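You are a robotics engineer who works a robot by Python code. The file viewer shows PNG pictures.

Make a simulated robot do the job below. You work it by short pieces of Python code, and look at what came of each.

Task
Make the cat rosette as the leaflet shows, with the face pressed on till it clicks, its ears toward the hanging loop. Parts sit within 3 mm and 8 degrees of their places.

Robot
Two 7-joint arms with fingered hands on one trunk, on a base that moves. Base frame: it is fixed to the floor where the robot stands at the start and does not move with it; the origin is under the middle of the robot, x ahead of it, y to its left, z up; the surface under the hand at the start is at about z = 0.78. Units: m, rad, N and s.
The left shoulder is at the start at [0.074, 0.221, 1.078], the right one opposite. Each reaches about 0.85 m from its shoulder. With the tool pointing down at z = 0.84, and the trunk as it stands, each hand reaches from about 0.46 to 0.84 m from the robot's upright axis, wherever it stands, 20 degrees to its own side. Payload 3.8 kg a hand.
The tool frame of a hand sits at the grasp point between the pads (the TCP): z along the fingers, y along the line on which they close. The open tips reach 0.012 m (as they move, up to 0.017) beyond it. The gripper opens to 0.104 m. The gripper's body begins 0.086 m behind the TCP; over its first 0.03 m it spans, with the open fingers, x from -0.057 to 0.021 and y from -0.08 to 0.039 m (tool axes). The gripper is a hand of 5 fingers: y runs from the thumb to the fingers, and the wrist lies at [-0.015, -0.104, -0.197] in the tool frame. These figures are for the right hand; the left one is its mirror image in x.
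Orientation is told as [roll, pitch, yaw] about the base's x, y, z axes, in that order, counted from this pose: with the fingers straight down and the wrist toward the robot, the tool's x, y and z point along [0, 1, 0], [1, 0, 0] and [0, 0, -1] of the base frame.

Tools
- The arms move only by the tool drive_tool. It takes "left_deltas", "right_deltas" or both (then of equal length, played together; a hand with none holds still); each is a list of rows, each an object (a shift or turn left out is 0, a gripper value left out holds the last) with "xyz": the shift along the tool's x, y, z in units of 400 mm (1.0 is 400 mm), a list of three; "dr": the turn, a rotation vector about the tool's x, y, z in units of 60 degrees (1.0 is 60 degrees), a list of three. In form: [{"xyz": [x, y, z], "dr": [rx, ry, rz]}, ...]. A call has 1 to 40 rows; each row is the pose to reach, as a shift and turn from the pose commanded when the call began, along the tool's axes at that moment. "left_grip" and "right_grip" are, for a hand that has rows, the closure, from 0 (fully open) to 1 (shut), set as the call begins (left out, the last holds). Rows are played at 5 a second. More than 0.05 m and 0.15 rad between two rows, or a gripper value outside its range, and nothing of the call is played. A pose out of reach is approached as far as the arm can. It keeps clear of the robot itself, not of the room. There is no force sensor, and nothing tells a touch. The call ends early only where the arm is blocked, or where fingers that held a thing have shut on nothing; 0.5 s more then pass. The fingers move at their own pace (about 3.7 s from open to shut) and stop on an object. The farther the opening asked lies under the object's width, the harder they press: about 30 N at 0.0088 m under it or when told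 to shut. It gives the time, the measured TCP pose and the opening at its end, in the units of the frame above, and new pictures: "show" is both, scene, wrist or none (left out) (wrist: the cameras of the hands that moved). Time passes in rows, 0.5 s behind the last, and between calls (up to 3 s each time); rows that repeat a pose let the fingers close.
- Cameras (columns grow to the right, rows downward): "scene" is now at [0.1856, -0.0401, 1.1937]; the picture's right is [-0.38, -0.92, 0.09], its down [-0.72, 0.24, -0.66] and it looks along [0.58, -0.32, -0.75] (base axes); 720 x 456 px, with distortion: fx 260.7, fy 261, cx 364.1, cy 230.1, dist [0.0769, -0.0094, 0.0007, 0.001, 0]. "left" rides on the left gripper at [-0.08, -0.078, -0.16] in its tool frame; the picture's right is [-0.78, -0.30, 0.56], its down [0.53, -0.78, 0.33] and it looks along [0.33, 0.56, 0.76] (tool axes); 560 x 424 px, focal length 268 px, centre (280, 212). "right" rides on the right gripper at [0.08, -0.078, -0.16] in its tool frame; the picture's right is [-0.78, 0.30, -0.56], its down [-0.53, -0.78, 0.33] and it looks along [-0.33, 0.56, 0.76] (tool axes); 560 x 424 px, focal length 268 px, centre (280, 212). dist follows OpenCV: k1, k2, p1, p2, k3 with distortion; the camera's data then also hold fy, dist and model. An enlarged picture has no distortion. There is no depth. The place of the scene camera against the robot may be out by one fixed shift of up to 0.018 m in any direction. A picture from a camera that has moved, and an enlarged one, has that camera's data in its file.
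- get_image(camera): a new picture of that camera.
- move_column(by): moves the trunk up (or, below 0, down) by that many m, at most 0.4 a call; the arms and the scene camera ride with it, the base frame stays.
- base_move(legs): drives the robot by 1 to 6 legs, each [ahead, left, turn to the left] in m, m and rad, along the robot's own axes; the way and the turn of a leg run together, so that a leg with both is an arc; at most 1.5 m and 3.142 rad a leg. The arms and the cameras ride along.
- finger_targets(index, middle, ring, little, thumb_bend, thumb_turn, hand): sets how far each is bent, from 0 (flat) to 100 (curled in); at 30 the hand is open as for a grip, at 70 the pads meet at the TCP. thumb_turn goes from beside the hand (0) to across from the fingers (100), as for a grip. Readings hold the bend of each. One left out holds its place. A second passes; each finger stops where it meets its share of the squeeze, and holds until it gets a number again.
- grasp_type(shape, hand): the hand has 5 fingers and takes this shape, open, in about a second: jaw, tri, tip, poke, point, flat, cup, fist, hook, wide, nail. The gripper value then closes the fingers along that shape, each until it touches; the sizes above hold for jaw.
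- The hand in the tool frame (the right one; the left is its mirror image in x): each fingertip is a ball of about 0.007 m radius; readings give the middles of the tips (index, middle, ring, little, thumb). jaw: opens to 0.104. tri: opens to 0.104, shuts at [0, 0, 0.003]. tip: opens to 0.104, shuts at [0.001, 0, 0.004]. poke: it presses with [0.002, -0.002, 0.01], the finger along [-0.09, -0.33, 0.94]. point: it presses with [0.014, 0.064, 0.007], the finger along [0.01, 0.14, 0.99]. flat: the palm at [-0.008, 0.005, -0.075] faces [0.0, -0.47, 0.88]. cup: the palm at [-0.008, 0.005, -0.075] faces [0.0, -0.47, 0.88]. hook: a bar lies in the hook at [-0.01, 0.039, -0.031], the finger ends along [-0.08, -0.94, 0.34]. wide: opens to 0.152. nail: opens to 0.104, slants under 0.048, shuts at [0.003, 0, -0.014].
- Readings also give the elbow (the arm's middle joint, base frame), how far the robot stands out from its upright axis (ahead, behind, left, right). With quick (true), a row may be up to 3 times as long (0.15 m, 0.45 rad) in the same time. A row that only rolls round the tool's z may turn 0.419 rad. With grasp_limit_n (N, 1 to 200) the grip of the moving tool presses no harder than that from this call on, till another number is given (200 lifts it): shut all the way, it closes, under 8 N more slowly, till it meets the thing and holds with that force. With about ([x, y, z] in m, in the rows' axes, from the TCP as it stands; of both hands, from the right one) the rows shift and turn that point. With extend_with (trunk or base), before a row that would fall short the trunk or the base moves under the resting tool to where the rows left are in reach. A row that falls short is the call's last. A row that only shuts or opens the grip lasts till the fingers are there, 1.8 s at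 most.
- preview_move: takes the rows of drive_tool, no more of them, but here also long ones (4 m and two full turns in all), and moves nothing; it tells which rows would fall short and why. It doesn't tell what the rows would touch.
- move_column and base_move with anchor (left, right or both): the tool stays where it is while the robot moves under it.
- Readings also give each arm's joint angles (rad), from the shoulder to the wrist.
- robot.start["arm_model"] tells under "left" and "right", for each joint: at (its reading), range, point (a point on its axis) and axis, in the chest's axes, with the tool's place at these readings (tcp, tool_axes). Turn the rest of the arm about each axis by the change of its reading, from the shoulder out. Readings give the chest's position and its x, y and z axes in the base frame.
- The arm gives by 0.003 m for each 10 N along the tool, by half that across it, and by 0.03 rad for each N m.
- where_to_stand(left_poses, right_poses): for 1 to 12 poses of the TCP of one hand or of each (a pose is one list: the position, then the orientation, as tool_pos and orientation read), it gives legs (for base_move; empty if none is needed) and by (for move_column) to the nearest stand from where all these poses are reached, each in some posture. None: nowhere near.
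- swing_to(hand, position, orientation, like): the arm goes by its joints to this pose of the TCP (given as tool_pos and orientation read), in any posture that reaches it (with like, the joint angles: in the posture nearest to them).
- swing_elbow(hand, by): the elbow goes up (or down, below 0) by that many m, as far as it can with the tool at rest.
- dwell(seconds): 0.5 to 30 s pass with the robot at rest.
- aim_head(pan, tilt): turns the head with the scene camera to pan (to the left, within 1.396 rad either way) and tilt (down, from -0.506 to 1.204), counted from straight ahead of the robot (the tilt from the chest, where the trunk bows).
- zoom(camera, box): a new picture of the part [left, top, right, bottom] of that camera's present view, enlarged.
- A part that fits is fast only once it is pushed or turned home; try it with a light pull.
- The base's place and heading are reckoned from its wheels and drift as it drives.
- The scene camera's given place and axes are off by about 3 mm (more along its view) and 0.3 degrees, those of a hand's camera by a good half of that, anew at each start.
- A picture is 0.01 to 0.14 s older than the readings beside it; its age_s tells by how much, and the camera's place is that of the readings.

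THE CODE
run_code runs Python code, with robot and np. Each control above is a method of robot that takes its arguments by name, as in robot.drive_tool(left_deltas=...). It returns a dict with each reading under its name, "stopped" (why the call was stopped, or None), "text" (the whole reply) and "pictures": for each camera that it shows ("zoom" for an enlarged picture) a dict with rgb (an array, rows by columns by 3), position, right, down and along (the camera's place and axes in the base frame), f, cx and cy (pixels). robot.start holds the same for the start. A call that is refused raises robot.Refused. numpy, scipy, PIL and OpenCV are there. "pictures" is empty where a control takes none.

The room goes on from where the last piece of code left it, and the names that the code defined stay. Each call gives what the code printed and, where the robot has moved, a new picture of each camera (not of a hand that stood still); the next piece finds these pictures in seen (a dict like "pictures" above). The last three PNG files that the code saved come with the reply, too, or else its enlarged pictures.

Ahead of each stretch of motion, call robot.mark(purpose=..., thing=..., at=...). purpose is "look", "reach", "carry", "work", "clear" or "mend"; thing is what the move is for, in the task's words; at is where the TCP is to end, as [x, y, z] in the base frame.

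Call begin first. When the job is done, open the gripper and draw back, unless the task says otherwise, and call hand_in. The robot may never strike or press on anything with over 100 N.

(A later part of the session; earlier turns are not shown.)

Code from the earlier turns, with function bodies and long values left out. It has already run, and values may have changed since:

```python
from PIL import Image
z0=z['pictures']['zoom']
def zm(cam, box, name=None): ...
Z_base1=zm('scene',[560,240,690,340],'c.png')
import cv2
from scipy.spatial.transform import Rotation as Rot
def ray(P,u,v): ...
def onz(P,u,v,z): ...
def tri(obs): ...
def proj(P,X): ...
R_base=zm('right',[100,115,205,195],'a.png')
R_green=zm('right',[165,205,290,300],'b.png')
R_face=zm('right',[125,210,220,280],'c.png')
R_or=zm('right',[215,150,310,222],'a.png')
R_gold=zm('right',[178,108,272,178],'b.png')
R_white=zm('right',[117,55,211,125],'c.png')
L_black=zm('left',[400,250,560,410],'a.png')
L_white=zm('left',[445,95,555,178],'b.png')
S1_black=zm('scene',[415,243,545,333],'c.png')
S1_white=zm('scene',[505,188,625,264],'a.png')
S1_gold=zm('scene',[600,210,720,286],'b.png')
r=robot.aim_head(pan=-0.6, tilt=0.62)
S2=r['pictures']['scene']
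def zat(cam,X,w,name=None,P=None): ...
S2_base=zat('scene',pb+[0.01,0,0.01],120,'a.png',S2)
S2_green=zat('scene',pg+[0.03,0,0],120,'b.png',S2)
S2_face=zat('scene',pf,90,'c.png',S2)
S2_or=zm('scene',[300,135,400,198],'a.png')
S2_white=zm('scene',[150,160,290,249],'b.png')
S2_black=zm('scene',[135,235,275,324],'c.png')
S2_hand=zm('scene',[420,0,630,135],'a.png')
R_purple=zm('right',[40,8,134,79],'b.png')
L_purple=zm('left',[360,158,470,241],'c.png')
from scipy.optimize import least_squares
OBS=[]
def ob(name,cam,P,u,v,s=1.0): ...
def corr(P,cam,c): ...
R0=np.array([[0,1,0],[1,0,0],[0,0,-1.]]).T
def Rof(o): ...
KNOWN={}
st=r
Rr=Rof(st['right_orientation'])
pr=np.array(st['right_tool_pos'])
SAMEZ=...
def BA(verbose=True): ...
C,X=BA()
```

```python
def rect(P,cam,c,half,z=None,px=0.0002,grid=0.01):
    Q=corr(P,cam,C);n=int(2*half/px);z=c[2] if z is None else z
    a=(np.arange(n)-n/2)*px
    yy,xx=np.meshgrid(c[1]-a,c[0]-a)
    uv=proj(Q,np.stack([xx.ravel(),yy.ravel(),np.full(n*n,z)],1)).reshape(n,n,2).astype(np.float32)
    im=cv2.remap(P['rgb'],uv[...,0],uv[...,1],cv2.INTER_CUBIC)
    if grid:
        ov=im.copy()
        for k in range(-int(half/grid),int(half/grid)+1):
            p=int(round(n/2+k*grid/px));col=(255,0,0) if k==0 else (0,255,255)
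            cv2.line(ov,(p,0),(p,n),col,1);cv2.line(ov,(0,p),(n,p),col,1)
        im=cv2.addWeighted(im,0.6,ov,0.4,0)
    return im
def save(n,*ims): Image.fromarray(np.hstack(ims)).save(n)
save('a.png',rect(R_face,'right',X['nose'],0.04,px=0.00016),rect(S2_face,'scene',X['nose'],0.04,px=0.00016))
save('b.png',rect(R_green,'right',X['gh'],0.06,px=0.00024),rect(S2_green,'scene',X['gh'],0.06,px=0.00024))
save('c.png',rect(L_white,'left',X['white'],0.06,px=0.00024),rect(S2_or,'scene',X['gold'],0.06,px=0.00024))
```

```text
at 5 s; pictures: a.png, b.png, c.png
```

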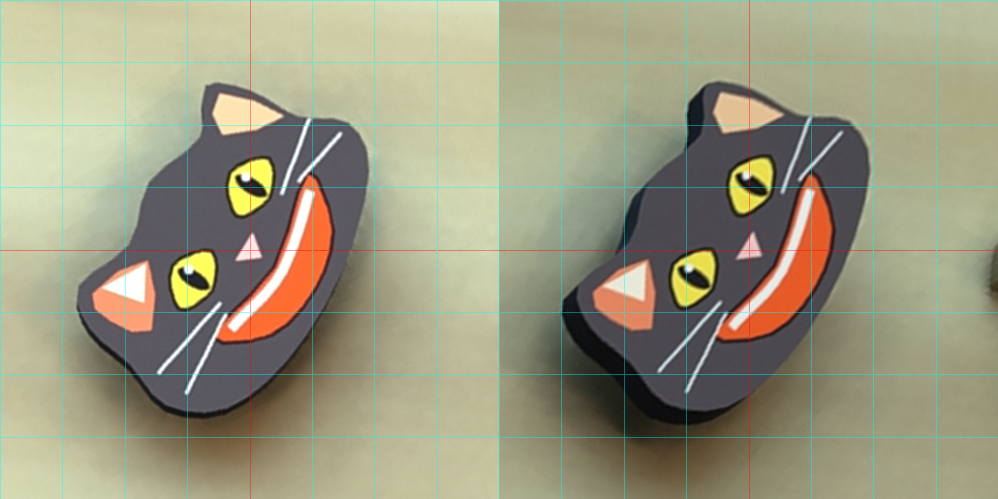

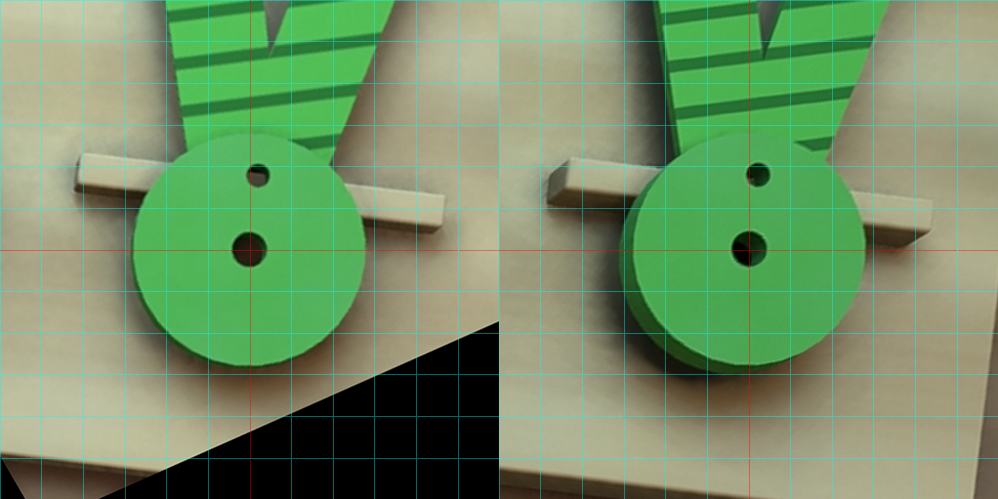

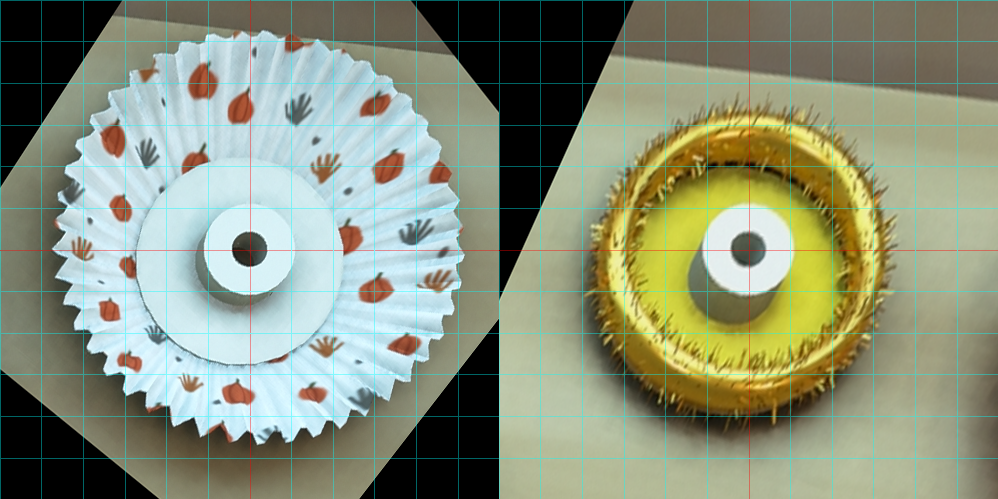

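```python
def fitcirc(obs,cxy=None,z=None,x0=None):
    def f(x):
        res=[]
        for P,cam,pts in obs:
            Q=corr(P,cam,C)
            for u,v in pts:
                p=onz(Q,u,v,x[2]);res.append(np.hypot(*(p[:2]-x[:2]))-x[3])
        if cxy is not None: res+=list(30*(x[:2]-cxy[:2]))
        if z is not None: res.append(30*(x[2]-z))
        return np.array(res)*1000
    if x0 is None: x0=[cxy[0],cxy[1],0.8,0.03]
    s=least_squares(f,x0,x_scale=0.001);return s.x,float(np.std(s.fun))
print('black rim',fitcirc([(S2_black,'scene',[(606,141),(606,184),(599,209),(573,260),(553,291),(526,317),(469,360),(434,379),(396,394),(356,407),(280,418),(203,412),(138,386),(115,368),(98,346),(86,320),(79,266),(92,211),(145,134),(230,70),(330,30),(420,19),(490,31),(552,57)])],X['black']))
print('black inner',fitcirc([(S2_black,'scene',[(279,238),(342,287),(455,195),(400,153),(300,193),(420,257)])],X['black']))
print('black hub foot',fitcirc([(S2_black,'scene',[(356,247),(380,243),(338,242),(399,229)])],X['black']))
print('orange rim',fitcirc([(S2_or,'scene',[(321,233),(327,259),(349,284),(380,307),(419,325),(465,337),(514,342),(561,338),(601,326),(629,309),(643,288),(647,263),(634,226),(590,186),(520,160),(450,151),(390,161),(343,188)])],X['orange']))
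print('orange inner',fitcirc([(S2_or,'scene',[(415,263),(490,311),(550,277),(440,297),(440,233),(530,244)])],X['orange']))
print('white rim',fitcirc([(L_white,'left',[(37,232),(42,273),(63,307),(97,337),(143,360),(202,371),(268,372),(336,359),(402,331),(459,294),(497,249),(516,200),(514,151),(490,110),(448,78),(397,60),(335,47),(272,48),(215,62),(160,82),(108,113),(70,148),(44,188)])],X['white']))
print('white inner',fitcirc([(L_white,'left',[(139,243),(250,314),(379,222),(270,148),(170,294),(345,283)])],X['white']))
print('white hub foot',fitcirc([(L_white,'left',[(250,266),(280,261),(220,258),(301,243),(207,244)])],X['white']))
print('gold hub foot',fitcirc([(S2_or,'scene',[(146,314),(125,309),(168,308),(116,300),(176,299)])],X['gold']))
print('plate top',fitcirc([(S2_base,'scene',[(235,258),(380,357),(527,252),(280,329),(490,321),(450,168),(270,190)]),(R_base,'right',[(210,106),(409,265),(100,150),(280,379),(120,324)])],None,None,[0.54,-0.22,0.8,0.05]))
Q=corr(S2_base,'scene',C)
d=np.dot(X['pegtop']-[0,0,0.02]-Q['position'],Q['along']);print('mm/px',d/Q['f']*1000)
im=S2_base['rgb'][135:300,330:440];im=cv2.resize(im,None,fx=5,fy=5,interpolation=cv2.INTER_CUBIC)
im2=cv2.resize(R_base['rgb'][135:300,195:305],None,fx=5,fy=5,interpolation=cv2.INTER_CUBIC)
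save('a.png',im,im2)
print(S2_base['rgb'][205,364:400,0])
print('board corner',tri([(corr(S2_green,'scene',C),666,336),(corr(robot.start['pictures']['right'],'right',C),226,325)]))
print(tri([(corr(S1_black,'scene',C),7,358),(corr(S2,'scene',C),139.5,354),(corr(z0,'scene',C),27,404)]))
print(tri([(corr(robot.start['pictures']['left'],'left',C),348.5,180.5),(corr(robot.start['pictures']['right'],'right',C),93,3.5),(corr(z0,'scene',C),53,91)]))
a=X['loop']-X['pin'];print('plate dir',np.degrees(np.arctan2(a[1],a[0])))
a=(X['t1']+X['t2']+X['t3']+X['t4'])/4-X['gh'];print('tail dir',np.degrees(np.arctan2(a[1],a[0])))
a=X['eye2']-X['eye1'];print('eye dir',np.degrees(np.arctan2(a[1],a[0])))
```

```text
black rim (array([ 0.4981, -0.0233,  0.8062,  0.0733]), 0.299123404325108)
black inner (array([ 0.4981, -0.0233,  0.7944,  0.025 ]), 0.2626555356337443)
black hub foot (array([ 0.4981, -0.0233,  0.7937,  0.0109]), 0.09592186115565754)
orange rim (array([ 0.6441, -0.4355,  0.8062,  0.0606]), 0.4752907874467089)
orange inner (array([ 0.6441, -0.4355,  0.7945,  0.026 ]), 0.5440312290267638)
white rim (array([ 0.6932, -0.1668,  0.8058,  0.0489]), 0.41731362269494127)
white inner (array([ 0.6932, -0.1668,  0.794 ,  0.0254]), 0.31486348515919826)
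white hub foot (array([ 0.6932, -0.1668,  0.7933,  0.0106]), 0.3238939028029501)
gold hub foot (array([ 0.6785, -0.315 ,  0.7939,  0.0106]), 0.22603343570593126)
plate top (array([ 0.5394, -0.2233,  0.7997,  0.0495]), 0.5591625300238089)
mm/px 0.3359712716646297
[ 40  40  40  42  35  62 113 109  99  97  97 100 100  99  98  95  93  94
  95  94  95  97  98 100  99 100 102 101  97 101  79  40  41  41  39  40]
board corner (array([ 0.3553, -0.4788,  0.7922]), [0.001131574962181497, 0.0011315749621814875])
(array([0.4212, 0.07  , 0.7919]), [0.0008982609820888298, 0.0012672886963035529, 0.00036927149934544694])
(array([0.7749, 0.0294, 0.7897]), [0.0020201079767653528, 0.0008424085520551026, 0.001452762031511801])
plate dir -6.863361718487677
tail dir -6.742207689415108
eye dir -32.087742339804976
at 5 s; pictures: a.png
```

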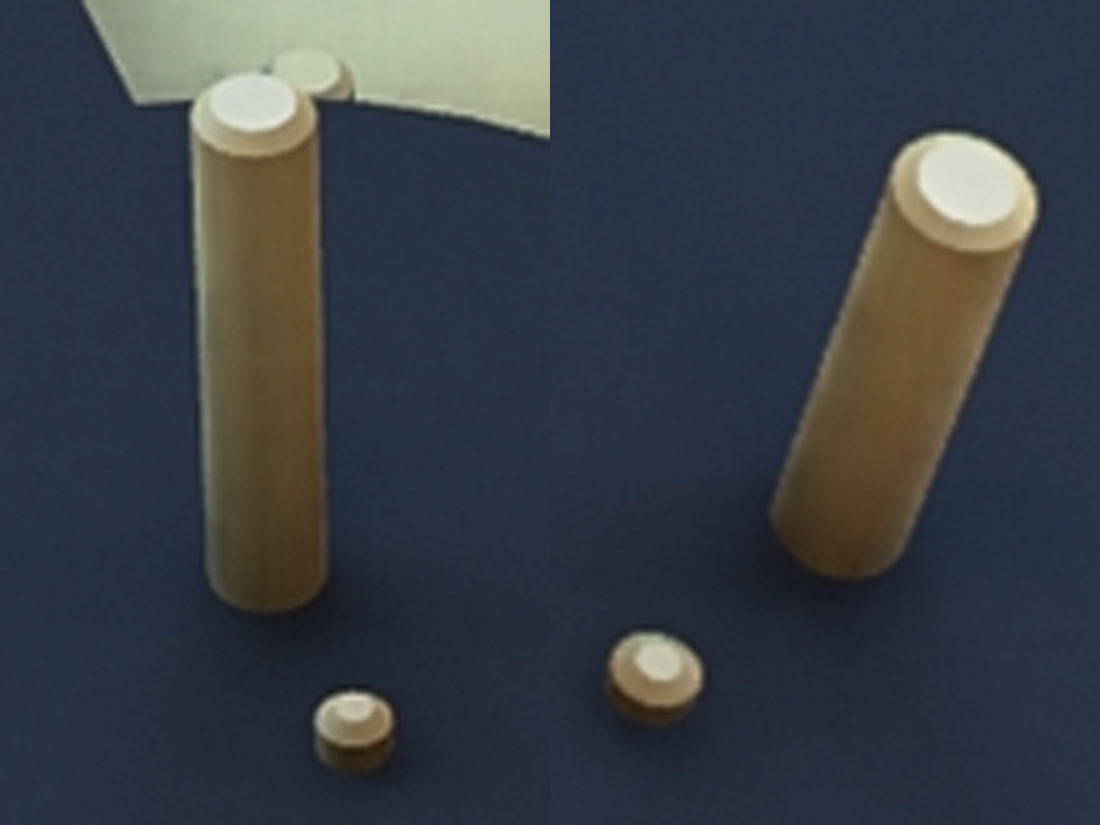

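```python
AM=robot.start['arm_model']
def fk(q,h='right',st=None):
    m=AM[h];p=np.array(m['tcp']);Rm=np.array(m['tool_axes']).T
    pts=[np.array(a) for a in m['point']]
    for i in range(6,-1,-1):
        ax=np.array(m['axis'][i]);ax/=np.linalg.norm(ax)
        Rj=Rot.from_rotvec(ax*(q[i]-m['at'][i])).as_matrix();o=np.array(m['point'][i])
        p=o+Rj@(p-o);Rm=Rj@Rm
        for j in range(i+1,7): pts[j]=o+Rj@(pts[j]-o)
    st=st or ST
    Cx=np.array(st['chest axes']).T;cp=np.array(st['chest position'])
    return cp+Cx@p,Cx@Rm,[cp+Cx@a for a in pts]
ST=r
print(fk(ST['right_joint angles'])[:2])
def RY(yaw,pitch=0,roll=0): return Rof(np.radians([roll,pitch,yaw]))
def ik(p,Rm,q0,h='right',w=0.01):
    lo,hi=np.array(AM[h]['range']).T
    def f(q):
        a,b,_=fk(q,h);return np.concatenate([(a-p)*10,Rot.from_matrix(b@Rm.T).as_rotvec()*2,w*(q-q0),0.02*((q-(lo+hi)/2)/((hi-lo)/2))**6])
    s=least_squares(f,np.clip(q0,lo+1e-3,hi-1e-3),bounds=(lo,hi));return s.x,np.linalg.norm(s.fun[:6])
CMD={'p':np.array([0.3563,-0.3746,1.0914]),'R':RY(0)}
def rows_for(poses,cmd=None):
    cmd=cmd or CMD
    return [{'xyz':(cmd['R'].T@(np.array(p)-cmd['p'])/0.4).tolist(),'dr':(Rot.from_matrix(cmd['R'].T@Rm).as_rotvec()/np.radians(60)).tolist()} for p,Rm in poses]
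def chain(ws):
    q=np.array(ST['right_joint angles']);p0=np.array(ST['right_tool_pos']);y0=np.degrees(ST['right_orientation'][2])
    for p,y in ws:
        for t in np.linspace(0,1,8)[1:]:
            q,e=ik(p0+(np.array(p)-p0)*t,RY(y0+(y-y0)*t),q)
        print(p,y,q.round(2),round(e,4),'elbow',fk(q)[2][3].round(2));p0=np.array(p);y0=y
chain([([0.416,-0.417,0.81],-97),([0.416,-0.417,0.88],-97),([0.48,-0.32,0.89],0),([0.54,-0.224,0.88],83),([0.54,-0.224,0.81],83)])
print()
chain([([0.416,-0.417,0.81],83),([0.416,-0.417,0.88],83),([0.48,-0.32,0.89],0),([0.54,-0.224,0.88],-97),([0.54,-0.224,0.81],-97)])
print()
chain([([0.498,-0.023,0.81],70),([0.644,-0.4355,0.81],30),([0.693,-0.167,0.81],50),([0.6785,-0.315,0.81],40),([0.433,-0.327,0.81],58),([0.433,-0.327,0.81],148)])
for ws in ([([0.416,-0.417,0.88],-103),([0.416,-0.417,0.81],-103),([0.416,-0.417,0.88],-103),([0.48,-0.32,0.89],0),([0.54,-0.224,0.88],77),([0.54,-0.224,0.81],77)],
           [([0.416,-0.417,0.88],90),([0.416,-0.417,0.81],90),([0.416,-0.417,0.88],90),([0.48,-0.32,0.89],0),([0.54,-0.224,0.88],-90),([0.54,-0.224,0.81],-90)]):
    print(robot.preview_move(right_deltas=rows_for([(p,RY(y)) for p,y in ws]))['text'])
```

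```text
(array([ 0.3574, -0.3752,  1.0918]), array([[-0.0009,  1.    ,  0.0007],
       [ 1.    ,  0.0008,  0.0001],
       [ 0.0001,  0.0007, -1.    ]]))
[0.416, -0.417, 0.81] -97 [-0.4   2.11  0.23  2.11  1.34 -1.49  2.55] 0.0002 elbow [ 0.19 -0.47  1.19]
[0.416, -0.417, 0.88] -97 [-0.13  2.17  0.15  2.14  1.49 -1.55  2.44] 0.0001 elbow [ 0.16 -0.46  1.22]
[0.48, -0.32, 0.89] 0 [ 0.24  1.89 -0.1   2.25  1.27 -0.82  0.89] 0.0001 elbow [ 0.1  -0.5   1.17]
[0.54, -0.224, 0.88] 83 [-0.85  2.17  0.89  1.57  2.48 -1.02 -1.23] 0.0002 elbow [ 0.24 -0.45  1.15]
[0.54, -0.224, 0.81] 83 [-0.95  2.22  0.81  1.55  2.54 -0.88 -1.36] 0.0003 elbow [ 0.26 -0.44  1.13]

[0.416, -0.417, 0.81] 83 [ 1.51  1.6  -1.49  1.66  2.22 -1.3  -1.54] 0.0001 elbow [ 0.1  -0.51  1.07]
[0.416, -0.417, 0.88] 83 [ 1.61  1.62 -1.39  1.69  2.22 -1.45 -1.42] 0.0 elbow [ 0.09 -0.52  1.08]
[0.48, -0.32, 0.89] 0 [ 1.6   1.58 -1.34  2.25  1.16 -1.1   0.77] 0.0001 elbow [ 0.1  -0.51  1.08]
[0.54, -0.224, 0.88] -97 [ 2.26  0.5  -2.2   1.6   1.66 -1.76  2.61] 0.0002 elbow [ 0.32 -0.34  1.18]
[0.54, -0.224, 0.81] -97 [ 2.08  0.51 -2.15  1.57  1.53 -1.71  2.67] 0.0002 elbow [ 0.33 -0.34  1.14]

[0.498, -0.023, 0.81] 70 [ 1.15  0.67 -1.02  1.86  1.27 -1.18 -0.24] 0.0 elbow [ 0.28 -0.38  0.94]
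[0.644, -0.4355, 0.81] 30 [ 1.21  0.98 -0.79  1.06  1.54 -1.12 -0.66] 0.0 elbow [ 0.24 -0.45  0.99]
[0.693, -0.167, 0.81] 50 [ 1.37  0.53 -0.97  1.03  1.39 -1.13 -0.57] 0.0 elbow [ 0.32 -0.35  0.98]
[0.6785, -0.315, 0.81] 40 [ 1.31  0.78 -0.9   1.06  1.48 -1.12 -0.63] 0.0 elbow [ 0.28 -0.41  0.99]
[0.433, -0.327, 0.81] 58 [ 0.89  1.66 -0.92  2.02  2.03 -0.83 -0.88] 0.0001 elbow [ 0.09 -0.51  1.09]
[0.433, -0.327, 0.81] 148 [ 1.74  1.14 -1.69  1.55  2.08 -1.76 -2.16] 0.0002 elbow [ 0.22 -0.47  1.07]
every row is in reach
right fingertips at the last pose, as now bent (base frame): [[0.548, -0.166, 0.808], [0.565, -0.169, 0.807], [0.581, -0.173, 0.811], [0.595, -0.178, 0.83], [0.527, -0.282, 0.809]]
every row is in reach
right fingertips at the last pose, as now bent (base frame): [[0.547, -0.282, 0.808], [0.53, -0.283, 0.807], [0.513, -0.283, 0.811], [0.498, -0.281, 0.83], [0.541, -0.165, 0.809]]
at 5 s; pictures: scene
```

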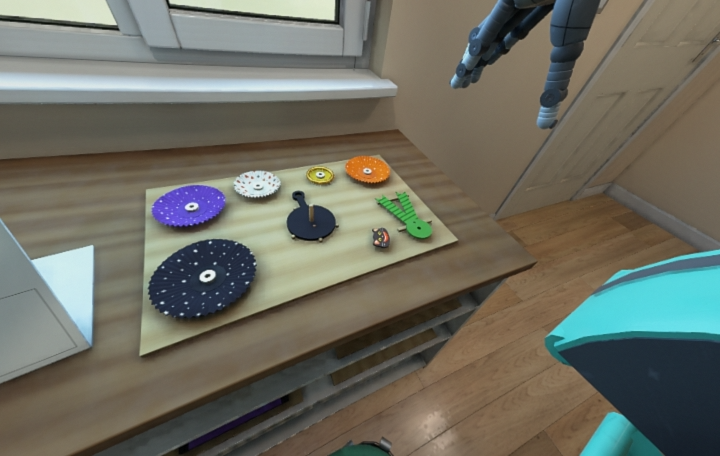

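```python
from scipy.spatial.transform import Slerp
from scipy.interpolate import PchipInterpolator
def brief(r):
    print('t',r['time_s'],'stop',r['stopped'],'pos',r['right_tool_pos'],'ori',np.degrees(r['right_orientation']).round(2),'w',r['right_width'],'bend',r['right_bend'])
    print(' tips',r['right_fingertips'],'\n q',r['right_joint angles'],'elbow',r['right_elbow'],'chest',r['chest position'],'base',r['robot x, y, heading'],'cmd',CMD['p'])
def path(ws,step=0.035,ang=0.13,ease=True):
    P=[CMD['p']]+[np.array(w[0],float) for w in ws];Rs=[CMD['R']]+[w[1] for w in ws]
    s=[0]
    for i in range(len(ws)):
        s.append(s[-1]+max(np.linalg.norm(P[i+1]-P[i])/step,Rot.from_matrix(Rs[i].T@Rs[i+1]).magnitude()/ang,1e-3))
    ip=PchipInterpolator(s,np.array(P));sl=Slerp(s,Rot.from_matrix(np.array(Rs)))
    n=max(1,int(np.ceil(s[-1]-1e-6)))
    while True:
        w=np.ones(n)
        if ease and n>=4: w[0]=w[-1]=0.5
        t=np.minimum(np.cumsum(w)/w.sum()*s[-1],s[-1])
        out=[(ip(a),sl(a).as_matrix()) for a in t]
        al=[(P[0],Rs[0])]+out
        if all(np.linalg.norm(a[0]-b[0])<0.049 and Rot.from_matrix(a[1].T@b[1]).magnitude()<0.148 for a,b in zip(al,al[1:])): return out
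        n+=1
def play(poses,grip=None,lim=None,quiet=False):
    global ST
    kw={}
    if grip is not None: kw['right_grip']=float(grip)
    if lim is not None: kw['grasp_limit_n']=lim
    r=robot.drive_tool(right_deltas=rows_for(poses),**kw)
    CMD['p'],CMD['R']=np.array(poses[-1][0],float),poses[-1][1]
    ST=r
    if r['stopped']: print('STOPPED',r['text'])
    if not quiet: brief(r)
    return r
def go(ws,grip=None,lim=None,**k): return play(path(ws,**k),grip,lim)
def hold(n=1,grip=None,lim=None): return play([(CMD['p'],CMD['R'])]*n,grip,lim)
def tool(r=None):
    r=r or ST;return np.array(r['right_tool_pos']),Rof(r['right_orientation'])
def tips(r=None):
    r=r or ST;p,Rm=tool(r);return p+np.array(r['right_fingertips'])@Rm.T
Rg=RY(-102)
pg=X['gh']+Rg@[0.0025,0,0];pg[2]=0.85
robot.mark(purpose="reach",thing="green ribbon tails",at=[float(pg[0]),float(pg[1]),0.81])
ST=robot.grasp_type(shape="tri",hand="right");brief(ST)
r=go([(pg+[0,0,0.05],RY(-92)),(pg,Rg)],grip=0.3)
print(tips())
```

```text
t 6.0 stop None pos [0.3565, -0.3746, 1.0911] ori [-0.06  0.    0.06] w 0.1024 bend [31.0, 30.0, 93.0, 92.0, 30.0, 97.0]
 tips [[0.0076, 0.058, 0.0038], [-0.0091, 0.0595, 0.0037], [-0.0247, -0.0073, -0.0516], [-0.0375, -0.0088, -0.0562], [0.0007, -0.0593, 0.0017]] 
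 q [1.206, 2.253, -0.443, 2.243, 2.087, -1.176, 0.298] elbow [-0.0537, -0.4545, 1.2011] chest [0.035, -0.0009, 1.0863] base [0.0008, 0.0023, -0.004] cmd [ 0.3563 -0.3746  1.0914]
t 9.3 stop None pos [0.419, -0.4192, 0.8496] ori [   0.17   -0.23 -102.16] w 0.0744 bend [42.0, 42.0, 95.0, 96.0, 41.0, 99.0]
 tips [[0.0073, 0.0428, 0.0035], [-0.0087, 0.0441, 0.0041], [-0.025, -0.007, -0.0555], [-0.0363, -0.0076, -0.0623], [0.0002, -0.0432, 0.0021]] 
 q [-0.251, 2.286, 0.124, 2.084, 1.553, -1.428, 2.552] elbow [0.1889, -0.439, 1.2401] chest [0.0349, -0.0009, 1.0862] base [0.0008, 0.0023, -0.004] cmd [ 0.4186 -0.4174  0.85  ]
[[ 0.4171 -0.4626  0.8463]
 [ 0.4012 -0.4605  0.8457]
 [ 0.3959 -0.4068  0.905 ]
 [ 0.385  -0.4038  0.9118]
 [ 0.4283 -0.377   0.8473]]
at 9 s; pictures: scene, right
```

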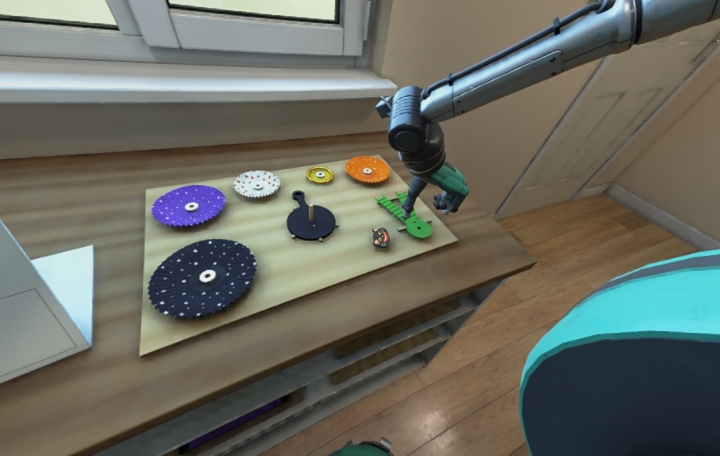

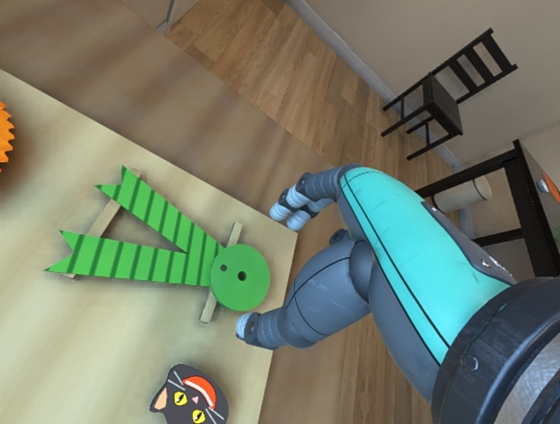

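```python
R1=seen['right']
R1_g=zm('right',[190,190,330,345],'a.png')
R1_t=zm('right',[30,155,190,285],'b.png')
R1_f=zm('right',[140,352,235,424],'c.png')
for P,ns in((R1_g,['gh','gs']),(R1_t,['t1','t2','t3','t4']),(R1_f,['nose','eye1','eye2'])):
    for n in ns: print(n,proj(corr(P,'right',C),X[n]))
print(proj(corr(R1_g,'right',C),tips()))
p,Rm=tool();print(Rm.T@(R1['position']-p),R1['position'],R1_g['position'])
```

```text
gh [[238.9373 240.6657]]
gs [[187.955  218.8481]]
t1 [[ 72.1529 386.0415]]
t2 [[126.3043 250.9987]]
t3 [[238.9553 104.8373]]
t4 [[330.7098  35.2524]]
nose [[342.6149 297.6242]]
eye1 [[360.4682 396.7132]]
eye2 [[253.6821 288.3418]]
[[335.2839  62.6795]
 [376.4688  88.4489]
 [542.8861 237.9191]
 [605.242  260.6867]
 [251.4469 368.8845]]
[ 0.0806 -0.0768 -0.1595] [ 0.5136 -0.3604  1.009 ] [ 0.5136 -0.3604  1.009 ]
at 9 s; pictures: a.png, b.png, c.png
```

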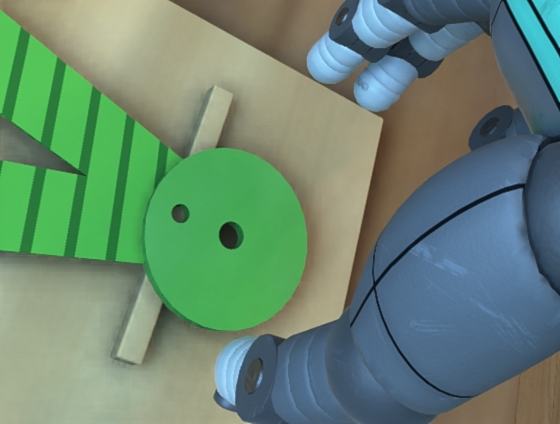

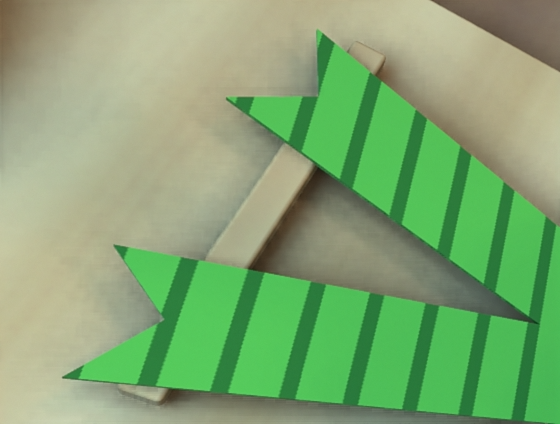

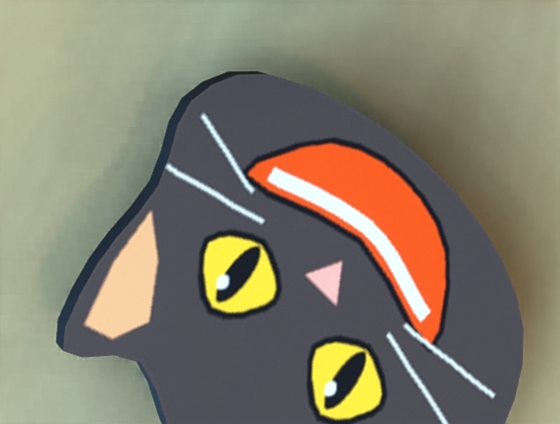

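```python
for a in [('gh','right',R1_g,231,235.5),('gs','right',R1_g,180.5,213.5),('t1','right',R1_t,61,378,2),('t2','right',R1_t,113,244,2),('t3','right',R1_t,225,97,2),('t4','right',R1_t,317,28,2),
 ('nose','right',R1_f,328,280,2),('eye1','right',R1_f,346,379.5,2),('eye2','right',R1_f,239.5,274,2),
 ('corner','right',R1_g,383,118,2),('corner','scene',S2_green,666,336,2)]: ob(*a)
C,X=BA()
```

```text
cost 18.640996095076794 189 96
{'scene': array([-0.0035, -0.0041, -0.0008,  0.0037,  0.0004,  0.002 ,  0.0049,
        0.0024, -0.0064]), 'right': array([-0.0003,  0.0023, -0.0019,  0.0011,  0.0003,  0.0004]), 'left': array([ 0.0001, -0.0004,  0.0013, -0.0004,  0.0004,  0.0011])}
black [ 0.4996 -0.023   0.7977] [0.0009 0.0009 0.0014]
corner [ 0.3562 -0.4842  0.7876] [0.0007 0.0009 0.0015]
eye1 [ 0.4293 -0.3213  0.8006] [0.0003 0.0004 0.001 ]
eye2 [ 0.4442 -0.3306  0.8007] [0.0004 0.0003 0.001 ]
gh [ 0.4173 -0.4185  0.7996] [0.0003 0.0003 0.0011]
gold [ 0.6813 -0.3161  0.7974] [0.0011 0.0006 0.0013]
gs [ 0.4352 -0.4206  0.7996] [0.0003 0.0003 0.0011]
ix0 [ 0.4147 -0.3687  1.0879] [0.001  0.0011 0.0009]
loop [ 0.6306 -0.235   0.7971] [0.001  0.0006 0.0013]
nose [ 0.4339 -0.3303  0.8007] [0.0003 0.0003 0.001 ]
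orange [ 0.6468 -0.4374  0.7974] [0.0011 0.0007 0.0014]
p1 [ 0.5206 -0.1746  0.7955] [0.0007 0.0006 0.0012]
p2 [ 0.4882 -0.2179  0.7955] [0.0006 0.0005 0.0012]
p3 [ 0.5095 -0.2677  0.7956] [0.0006 0.0005 0.0012]
p4 [ 0.5893 -0.2505  0.7956] [0.0008 0.0006 0.0012]
p5 [ 0.5939 -0.2099  0.7955] [0.0008 0.0006 0.0012]
pegtop [ 0.5417 -0.2243  0.84  ] [0.0007 0.0005 0.0012]
pin [ 0.524  -0.2222  0.8002] [0.0007 0.0005 0.0012]
purple [ 0.6792 -0.0346  0.7976] [0.0012 0.001  0.0014]
t1 [ 0.5446 -0.3892  0.7967] [0.0006 0.0004 0.0012]
t2 [ 0.5478 -0.4153  0.7967] [0.0006 0.0005 0.0012]
t3 [ 0.5433 -0.4524  0.7966] [0.0006 0.0005 0.0012]
t4 [ 0.5339 -0.477   0.7966] [0.0006 0.0006 0.0012]
th0 [ 0.2974 -0.374   1.0895] [0.0008 0.0011 0.0009]
white [ 0.6959 -0.1672  0.7975] [0.0012 0.0007 0.0014]
res t3 right [ 0.4467 -1.879 ]
at 9 s; pictures: none, as the robot has not moved
```

```python
LOG=[]
def note_cam(r=None,P=None):
    P=P or robot.get_image(camera='right')['pictures']['right']
    p,Rm=tool(r);Rc=np.stack([P['right'],P['down'],P['along']],1)
    LOG.append((CMD['p'].copy(),CMD['R'].copy(),p,Rm,P['position'],Rc))
    print('cam in tool',Rm.T@(P['position']-p),Rot.from_matrix(Rm.T@Rc).as_rotvec(),' in cmd',CMD['R'].T@(P['position']-CMD['p']),Rot.from_matrix(CMD['R'].T@Rc).as_rotvec())
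    return P
P=robot.start['pictures']['right'];p,Rm=tool(robot.start);Rc=np.stack([P['right'],P['down'],P['along']],1);print(Rm.T@(P['position']-p),Rot.from_matrix(Rm.T@Rc).as_rotvec())
note_cam()
r=go([([0.4176,-0.4175,0.8010],Rg)],step=0.012)
print(tips());P=note_cam()
A=zm('right',[180,130,360,375],'a.png')
B=zat('scene',X['gh'],100,'b.png')
print(proj(corr(A,'right',C),X['gh']),proj(corr(B,'scene',C),tips()))
```

```text
[ 0.0805 -0.0765 -0.1614] [-0.672   0.6712  2.5094]
cam in tool [ 0.0806 -0.0768 -0.1595] [-0.6754  0.6743  2.5041]  in cmd [ 0.0811 -0.0755 -0.159 ] [-0.6746  0.68    2.5074]
t 10.8 stop None pos [0.4186, -0.418, 0.8012] ori [   0.06   -0.29 -101.87] w 0.0744 bend [42.0, 42.0, 95.0, 96.0, 41.0, 99.0]
 tips [[0.0073, 0.0428, 0.0035], [-0.0087, 0.0441, 0.0041], [-0.025, -0.007, -0.0555], [-0.0363, -0.0076, -0.0623], [0.0002, -0.0432, 0.0021]] 
 q [-0.412, 2.295, 0.148, 2.061, 1.484, -1.351, 2.639] elbow [0.2173, -0.4381, 1.2208] chest [0.0351, -0.0008, 1.0862] base [0.0008, 0.0023, -0.004] cmd [ 0.4176 -0.4175  0.801 ]
[[ 0.4169 -0.4614  0.7979]
 [ 0.401  -0.4594  0.7973]
 [ 0.3956 -0.4057  0.8566]
 [ 0.3846 -0.4028  0.8634]
 [ 0.4277 -0.3758  0.7989]]
cam in tool [ 0.0796 -0.0774 -0.1599] [-0.6752  0.6716  2.5071]  in cmd [ 0.0803 -0.0781 -0.1598] [-0.6747  0.6789  2.5047]
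[[282.9654 227.8706]] [[484.9755 175.636 ]
 [515.3809 212.1438]
 [461.4331 137.5808]
 [489.547  148.4207]
 [254.2077 242.3393]]
at 11 s; pictures: scene, right, a.png, b.png
```

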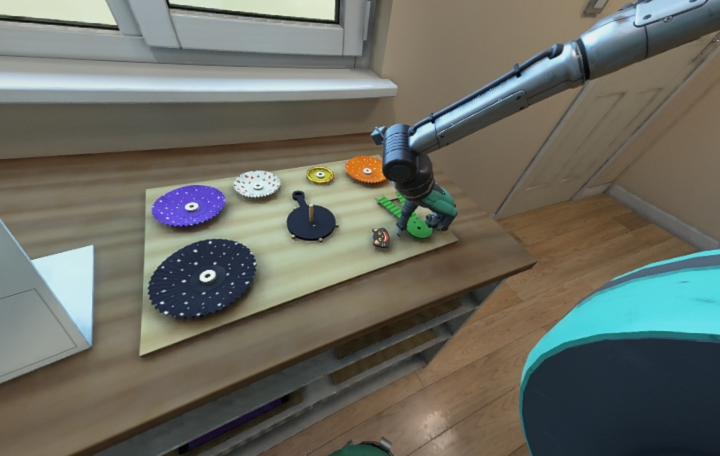

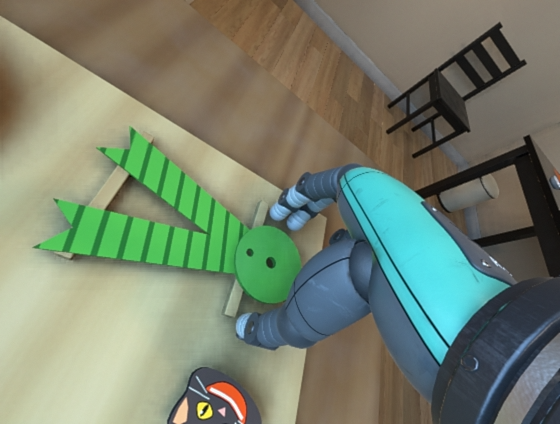

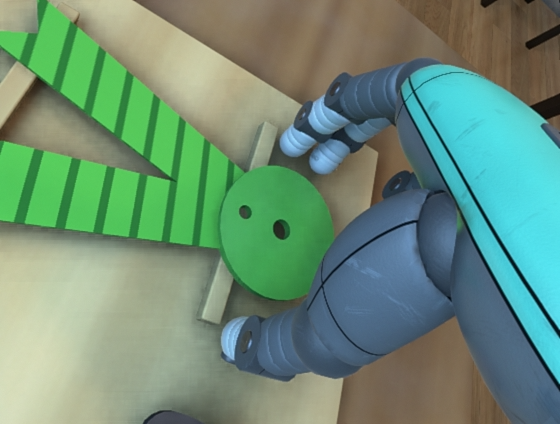

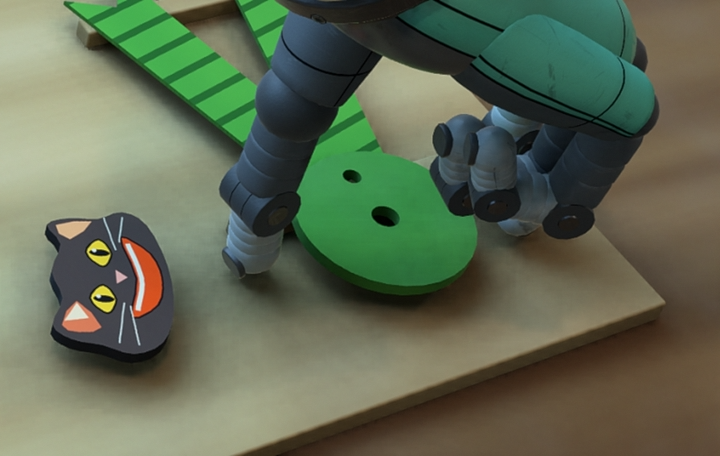

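```python
ob('gh','right',A,282,229.5);ob('gs','right',A,245,212)
r=hold(1,grip=1.0,lim=10)
print(tips());P=note_cam()
A=zm('right',[200,180,340,350],'a.png')
B=zat('scene',X['gh'],100,'b.png')
```

```text
t 12.7 stop None pos [0.4185, -0.4181, 0.8012] ori [   0.06   -0.29 -101.99] w 0.0476 bend [53.0, 53.0, 98.0, 100.0, 52.0, 100.0]
 tips [[0.0092, 0.0288, 0.0036], [-0.0089, 0.0292, 0.0036], [-0.0252, -0.0068, -0.0602], [-0.0355, -0.0065, -0.0657], [0.0008, -0.0353, 0.0029]] 
 q [-0.412, 2.293, 0.148, 2.061, 1.484, -1.351, 2.639] elbow [0.2173, -0.4381, 1.2208] chest [0.0351, -0.0009, 1.0862] base [0.0008, 0.0023, -0.004] cmd [ 0.4176 -0.4175  0.801 ]
[[ 0.4215 -0.4482  0.7978]
 [ 0.4037 -0.4448  0.7977]
 [ 0.3953 -0.4059  0.8613]
 [ 0.3851 -0.404   0.8668]
 [ 0.4266 -0.3838  0.7981]]
cam in tool [ 0.0794 -0.0775 -0.1599] [-0.6741  0.6714  2.5055]  in cmd [ 0.0803 -0.0779 -0.1598] [-0.6746  0.6783  2.5049]
at 13 s; pictures: scene, right, a.png, b.png
```

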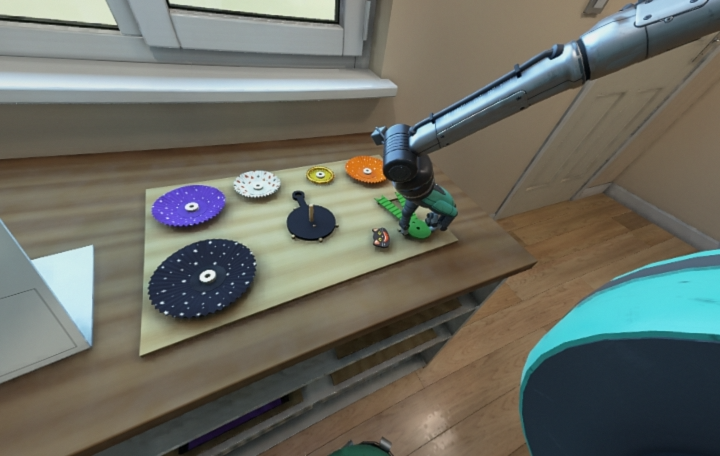

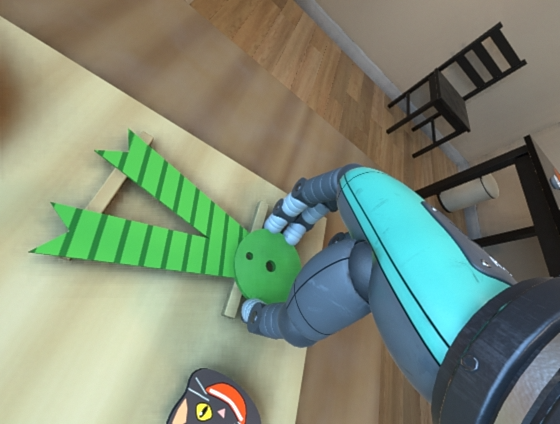

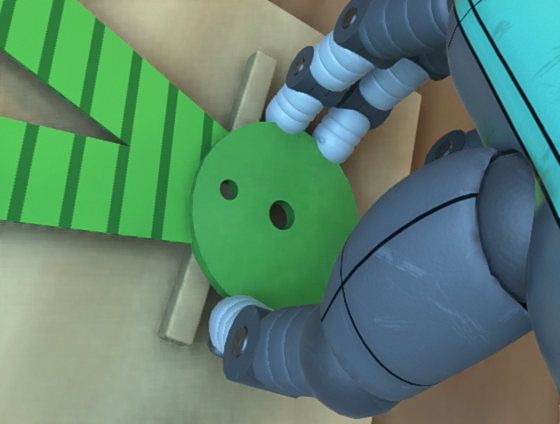

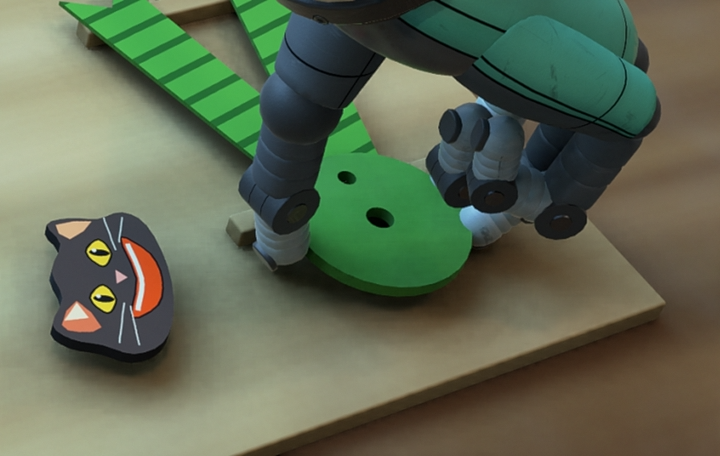

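```python
PEG=X['pegtop'].copy()
robot.mark(purpose="carry",thing="green ribbon tails",at=[float(PEG[0]),float(PEG[1]),0.803])
ps=[(CMD['p']+[0,0,0.005],Rg),(CMD['p']+[0,0,0.015],Rg)]
c0=dict(CMD);CMD['p']=ps[-1][0]
ps+=path([([0.419,-0.414,0.86],RY(-98)),([0.47,-0.33,0.91],RY(-12)),([PEG[0],PEG[1]+0.002,0.915],RY(78))],ease=True)
CMD.update(c0);print(len(ps))
r=play(ps)
P=note_cam()
A=zm('right',[170,200,330,340],'a.png')
B=zat('scene',PEG+[-0.03,0,0.03],150,'b.png')
print(proj(corr(A,'right',C),X['pegtop']))
```

```text
27
t 18.6 stop None pos [0.5427, -0.2237, 0.9155] ori [-0.06  0.23 77.86] w 0.0477 bend [53.0, 54.0, 100.0, 100.0, 52.0, 100.0]
 tips [[0.0092, 0.0288, 0.0036], [-0.0089, 0.0292, 0.0036], [-0.0254, -0.0042, -0.0651], [-0.0367, -0.0061, -0.0699], [0.0002, -0.0346, 0.0037]] 
 q [-0.705, 2.185, 0.806, 1.602, 2.51, -1.0, -1.124] elbow [0.2352, -0.4473, 1.1699] chest [0.035, -0.0009, 1.0865] base [0.0008, 0.0023, -0.004] cmd [ 0.5417 -0.2223  0.915 ]
cam in tool [ 0.0797 -0.075  -0.1602] [-0.676   0.6729  2.5062]  in cmd [ 0.0788 -0.0753 -0.1609] [-0.6769  0.6669  2.5086]
[[205.3864 241.4523]]
at 19 s; pictures: scene, right, a.png, b.png
```

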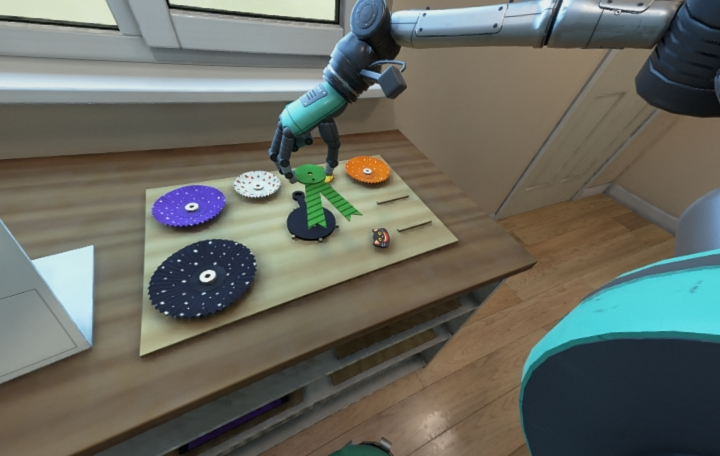

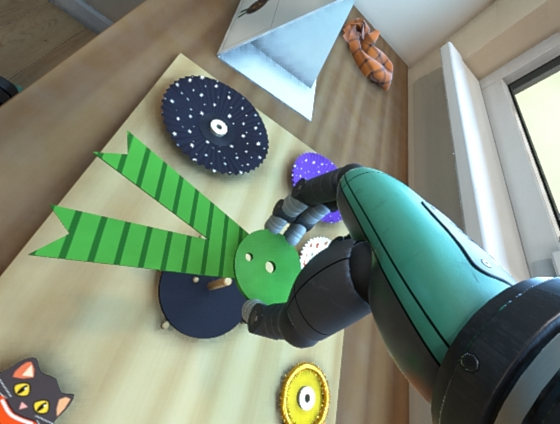

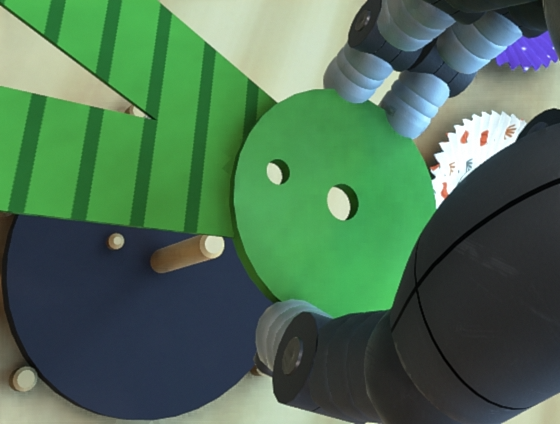

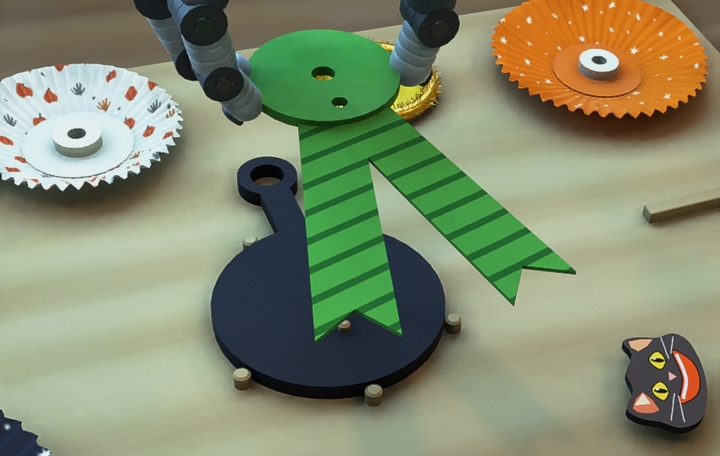

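```python
from scipy.ndimage import map_coordinates, gaussian_filter1d
def circ(Q,uv,z,rad,win=0.0008,arc=None,it=3,sign=0,ret=False):
    """Q corrected camera with rgb; fit a level circle near pixel uv; returns centre pixel, radius, rms"""
    c=onz(Q,uv[0],uv[1],z);img=Q['rgb'].astype(float)
    th=np.linspace(0,2*np.pi,72,endpoint=False) if arc is None else np.radians(np.linspace(*arc,72))
    for k in range(it):
        rr=np.linspace(rad-win,rad+win,41)
        pts=c+np.stack([np.outer(np.cos(th),rr),np.outer(np.sin(th),rr),np.zeros((72,41))],-1)
        p=proj(Q,pts.reshape(-1,3))
        v=np.stack([map_coordinates(img[...,ch],[p[:,1],p[:,0]],order=1,mode='nearest').reshape(72,41) for ch in range(3)],-1)
        gd=gaussian_filter1d(v,3,axis=1,order=1,mode='nearest')
        g=np.linalg.norm(gd,axis=2) if sign==0 else np.maximum(0,sign*gd.sum(2))
        j=g.argmax(1);gm=g.max(1);ok=(j>1)&(j<39)&(gm>0.3*np.median(gm))
        e=pts[np.arange(72),j][ok][:,:2]
        s=least_squares(lambda x:(np.hypot(*(e-x[:2]).T)-x[2])*1000,[c[0],c[1],rad],loss='cauchy',f_scale=0.08,x_scale=0.001)
        c=np.array([s.x[0],s.x[1],z]);rad=s.x[2]
    out=proj(Q,c)[0]
    return out,round(rad*1000,2),round(float(np.median(np.abs(s.fun))),3),int(ok.sum())
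def vkey(P): return tuple(np.round(np.concatenate([P['position'],P['along']]),4))
def vcorr(P,e):
    Rm=np.stack([P['right'],P['down'],P['along']],1);R2=Rot.from_rotvec(e[:3]).as_matrix()@Rm
    Q=dict(P);Q.update(position=P['position']+e[3:],right=R2[:,0],down=R2[:,1],along=R2[:,2]);return Q
VE={}
def cc(P,cam): return vcorr(corr(P,cam,C),VE.get(vkey(P),np.zeros(6)))
def BA2(show=None):
    global C,X,VE
    cnt={}
    for o in OBS: cnt.setdefault(o[0],set()).add(vkey(o[2]))
    names=sorted(n for n in cnt if len(cnt[n])>1 or n in KNOWN);O=[o for o in OBS if o[0] in names]
    views=sorted({(vkey(o[2]),o[1]) for o in O});nv=len(views)
    X0=[X[n] if n in X else tri([(corr(o[2],o[1],C),o[3],o[4]) for o in O if o[0]==n])[0] for n in names]
    vi=np.array([views.index((vkey(o[2]),o[1])) for o in O]);ni=np.array([names.index(o[0]) for o in O])
    VP={(vkey(o[2]),o[1]):o[2] for o in O}
    xy=np.array([[(o[3]-o[2]['cx'])/o[2]['f'],(o[4]-o[2]['cy'])/o[2]['f']] for o in O]);wt=np.array([o[2]['f']/o[5] for o in O])
    R_=[];
    for v in views:
        P=VP[v];U,_,Vt=np.linalg.svd(np.stack([P['right'],P['down'],P['along']],1));R_.append(U@Vt)
    R_=np.array(R_);P_=np.array([VP[v]['position'] for v in views]);issc=np.array([v[1]=='scene' for v in views])
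    def unpack(x): return {'scene':x[:9],'right':x[9:15],'left':x[15:21]},x[21:21+6*nv].reshape(-1,6),x[21+6*nv:].reshape(-1,3)
    def f(x):
        c,E,XX=unpack(x);q=np.array([c[v[1]][:6] for v in views])
        pos=P_+np.einsum('nij,nj->ni',R_,q[:,3:])+issc[:,None]*c['scene'][6:]+E[:,3:]
        Rm=Rot.from_rotvec(E[:,:3]).as_matrix()@R_@Rot.from_rotvec(q[:,:3]).as_matrix()
        d=np.einsum('nji,nj->ni',Rm[vi],XX[ni]-pos[vi])
        res=[((d[:,:2]/d[:,2:]-xy)*wt[:,None]).ravel(),(E/np.array([0.002]*3+[0.0008]*3)).ravel()]
        res+=[c['scene']/np.array([0.004]*3+[0.002,0.002,0.004]+[0.008]*3)]
        for h in('right','left'): res+=[c[h]/np.array([0.0022]*3+[0.0012,0.0012,0.002])]
        for n,(p,s) in KNOWN.items():
            if n in names: res+=[(XX[names.index(n)]-p)/s]
        for g,s in SAMEZ:
            zz=np.array([XX[names.index(n)][2] for n in g]);res+=[(zz-zz.mean())/s]
        return np.concatenate(res)
    x0=np.concatenate([C['scene'],C['right'],C['left']]+[VE.get(v[0],np.zeros(6)) for v in views]+[np.ravel(X0)])
    s=least_squares(f,x0,x_scale=0.001,loss='soft_l1',f_scale=2)
    C,E,XX=unpack(s.x);X=dict(zip(names,XX));VE={v[0]:e for v,e in zip(views,E)}
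    print('cost',round(s.cost,1),len(s.fun),len(s.x))
    for n in (names if show is None else show): print(n,X[n])
    for i,o in enumerate(O):
        if np.abs(s.fun[2*i:2*i+2]).max()>2: print('res',o[0],o[1],s.fun[2*i:2*i+2])
RAD={'black':0.0043,'white':0.0043,'purple':0.0043,'orange':0.0043,'gold':0.0043,'pegtop':0.0028,'gh':0.0043,'gs':0.0029,'loop':0.0075}
SG={'pegtop':-1,'loop':0}
for i,o in enumerate(OBS):
    if o[0] in RAD and o[0]!='loop':
        res=circ(corr(o[2],o[1],C),o[3:5],X[o[0]][2],RAD[o[0]],sign=SG.get(o[0],1))
        print(o[0],o[1],res[0]-o[3:5],res[1:])
A1,B1=A,B
A2=zm('right',[15,120,175,270],'a.png')
A3=zm('right',[0,340,110,424],'b.png')
A4=zm('right',[260,354,354,424]);A5=zm('right',[170,90,264,161])
B2=zm('scene',[280,158,376,238],'c.png')
```

```text
pegtop right [ 1.0221 -2.5729] (np.float64(3.11), 0.124, 71)
pegtop scene [ 1.9002 -1.3042] (np.float64(2.8), 0.035, 72)
pegtop scene [-0.3833 -1.0738] (np.float64(2.8), 0.041, 72)
white right [0.2218 0.4972] (np.float64(4.19), 0.046, 72)
white left [-0.599  -0.2348] (np.float64(4.25), 0.04, 72)
white scene [-0.5899  0.1356] (np.float64(4.22), 0.044, 72)
white scene [-0.597  -0.4103] (np.float64(4.2), 0.045, 72)
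white scene [-0.599  -0.0432] (np.float64(4.2), 0.045, 72)
black left [-0.608   0.1468] (np.float64(4.17), 0.042, 72)
black scene [-0.5109  0.2644] (np.float64(4.22), 0.043, 72)
black scene [-0.0788 -0.7466] (np.float64(4.23), 0.039, 72)
purple right [0.4861 0.0356] (np.float64(4.19), 0.039, 72)
purple left [-0.4321 -0.2953] (np.float64(4.21), 0.038, 72)
purple scene [-0.31   -0.2837] (np.float64(4.21), 0.063, 72)
gold right [-0.1382 -0.1423] (np.float64(4.11), 0.042, 72)
gold scene [-0.3861 -0.2199] (np.float64(4.25), 0.039, 72)
gold scene [-0.0689 -0.6378] (np.float64(4.22), 0.042, 72)
orange right [ 0.1642 -0.1156] (np.float64(4.12), 0.043, 72)
orange scene [-0.2104 -0.6597] (np.float64(4.2), 0.06, 72)
gh right [-0.0797 -0.3464] (np.float64(4.2), 0.04, 72)
gh scene [-0.7048 -0.4696] (np.float64(4.26), 0.04, 72)
gh scene [-0.1041 -0.2217] (np.float64(4.28), 0.033, 72)
gs right [-0.3797  0.0279] (np.float64(2.79), 0.038, 72)
gs scene [ 0.1769 -0.0668] (np.float64(2.87), 0.041, 72)
gs scene [ 0.0006 -0.4589] (np.float64(2.87), 0.041, 72)
gh right [-0.1002 -0.5598] (np.float64(4.25), 0.039, 72)
gs right [-0.4519 -0.458 ] (np.float64(2.87), 0.039, 72)
gh right [-0.8294 -0.5079] (np.float64(4.21), 0.042, 72)
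gs right [-0.1097 -0.4411] (np.float64(2.84), 0.04, 72)
at 19 s; pictures: a.png, b.png, c.png
```

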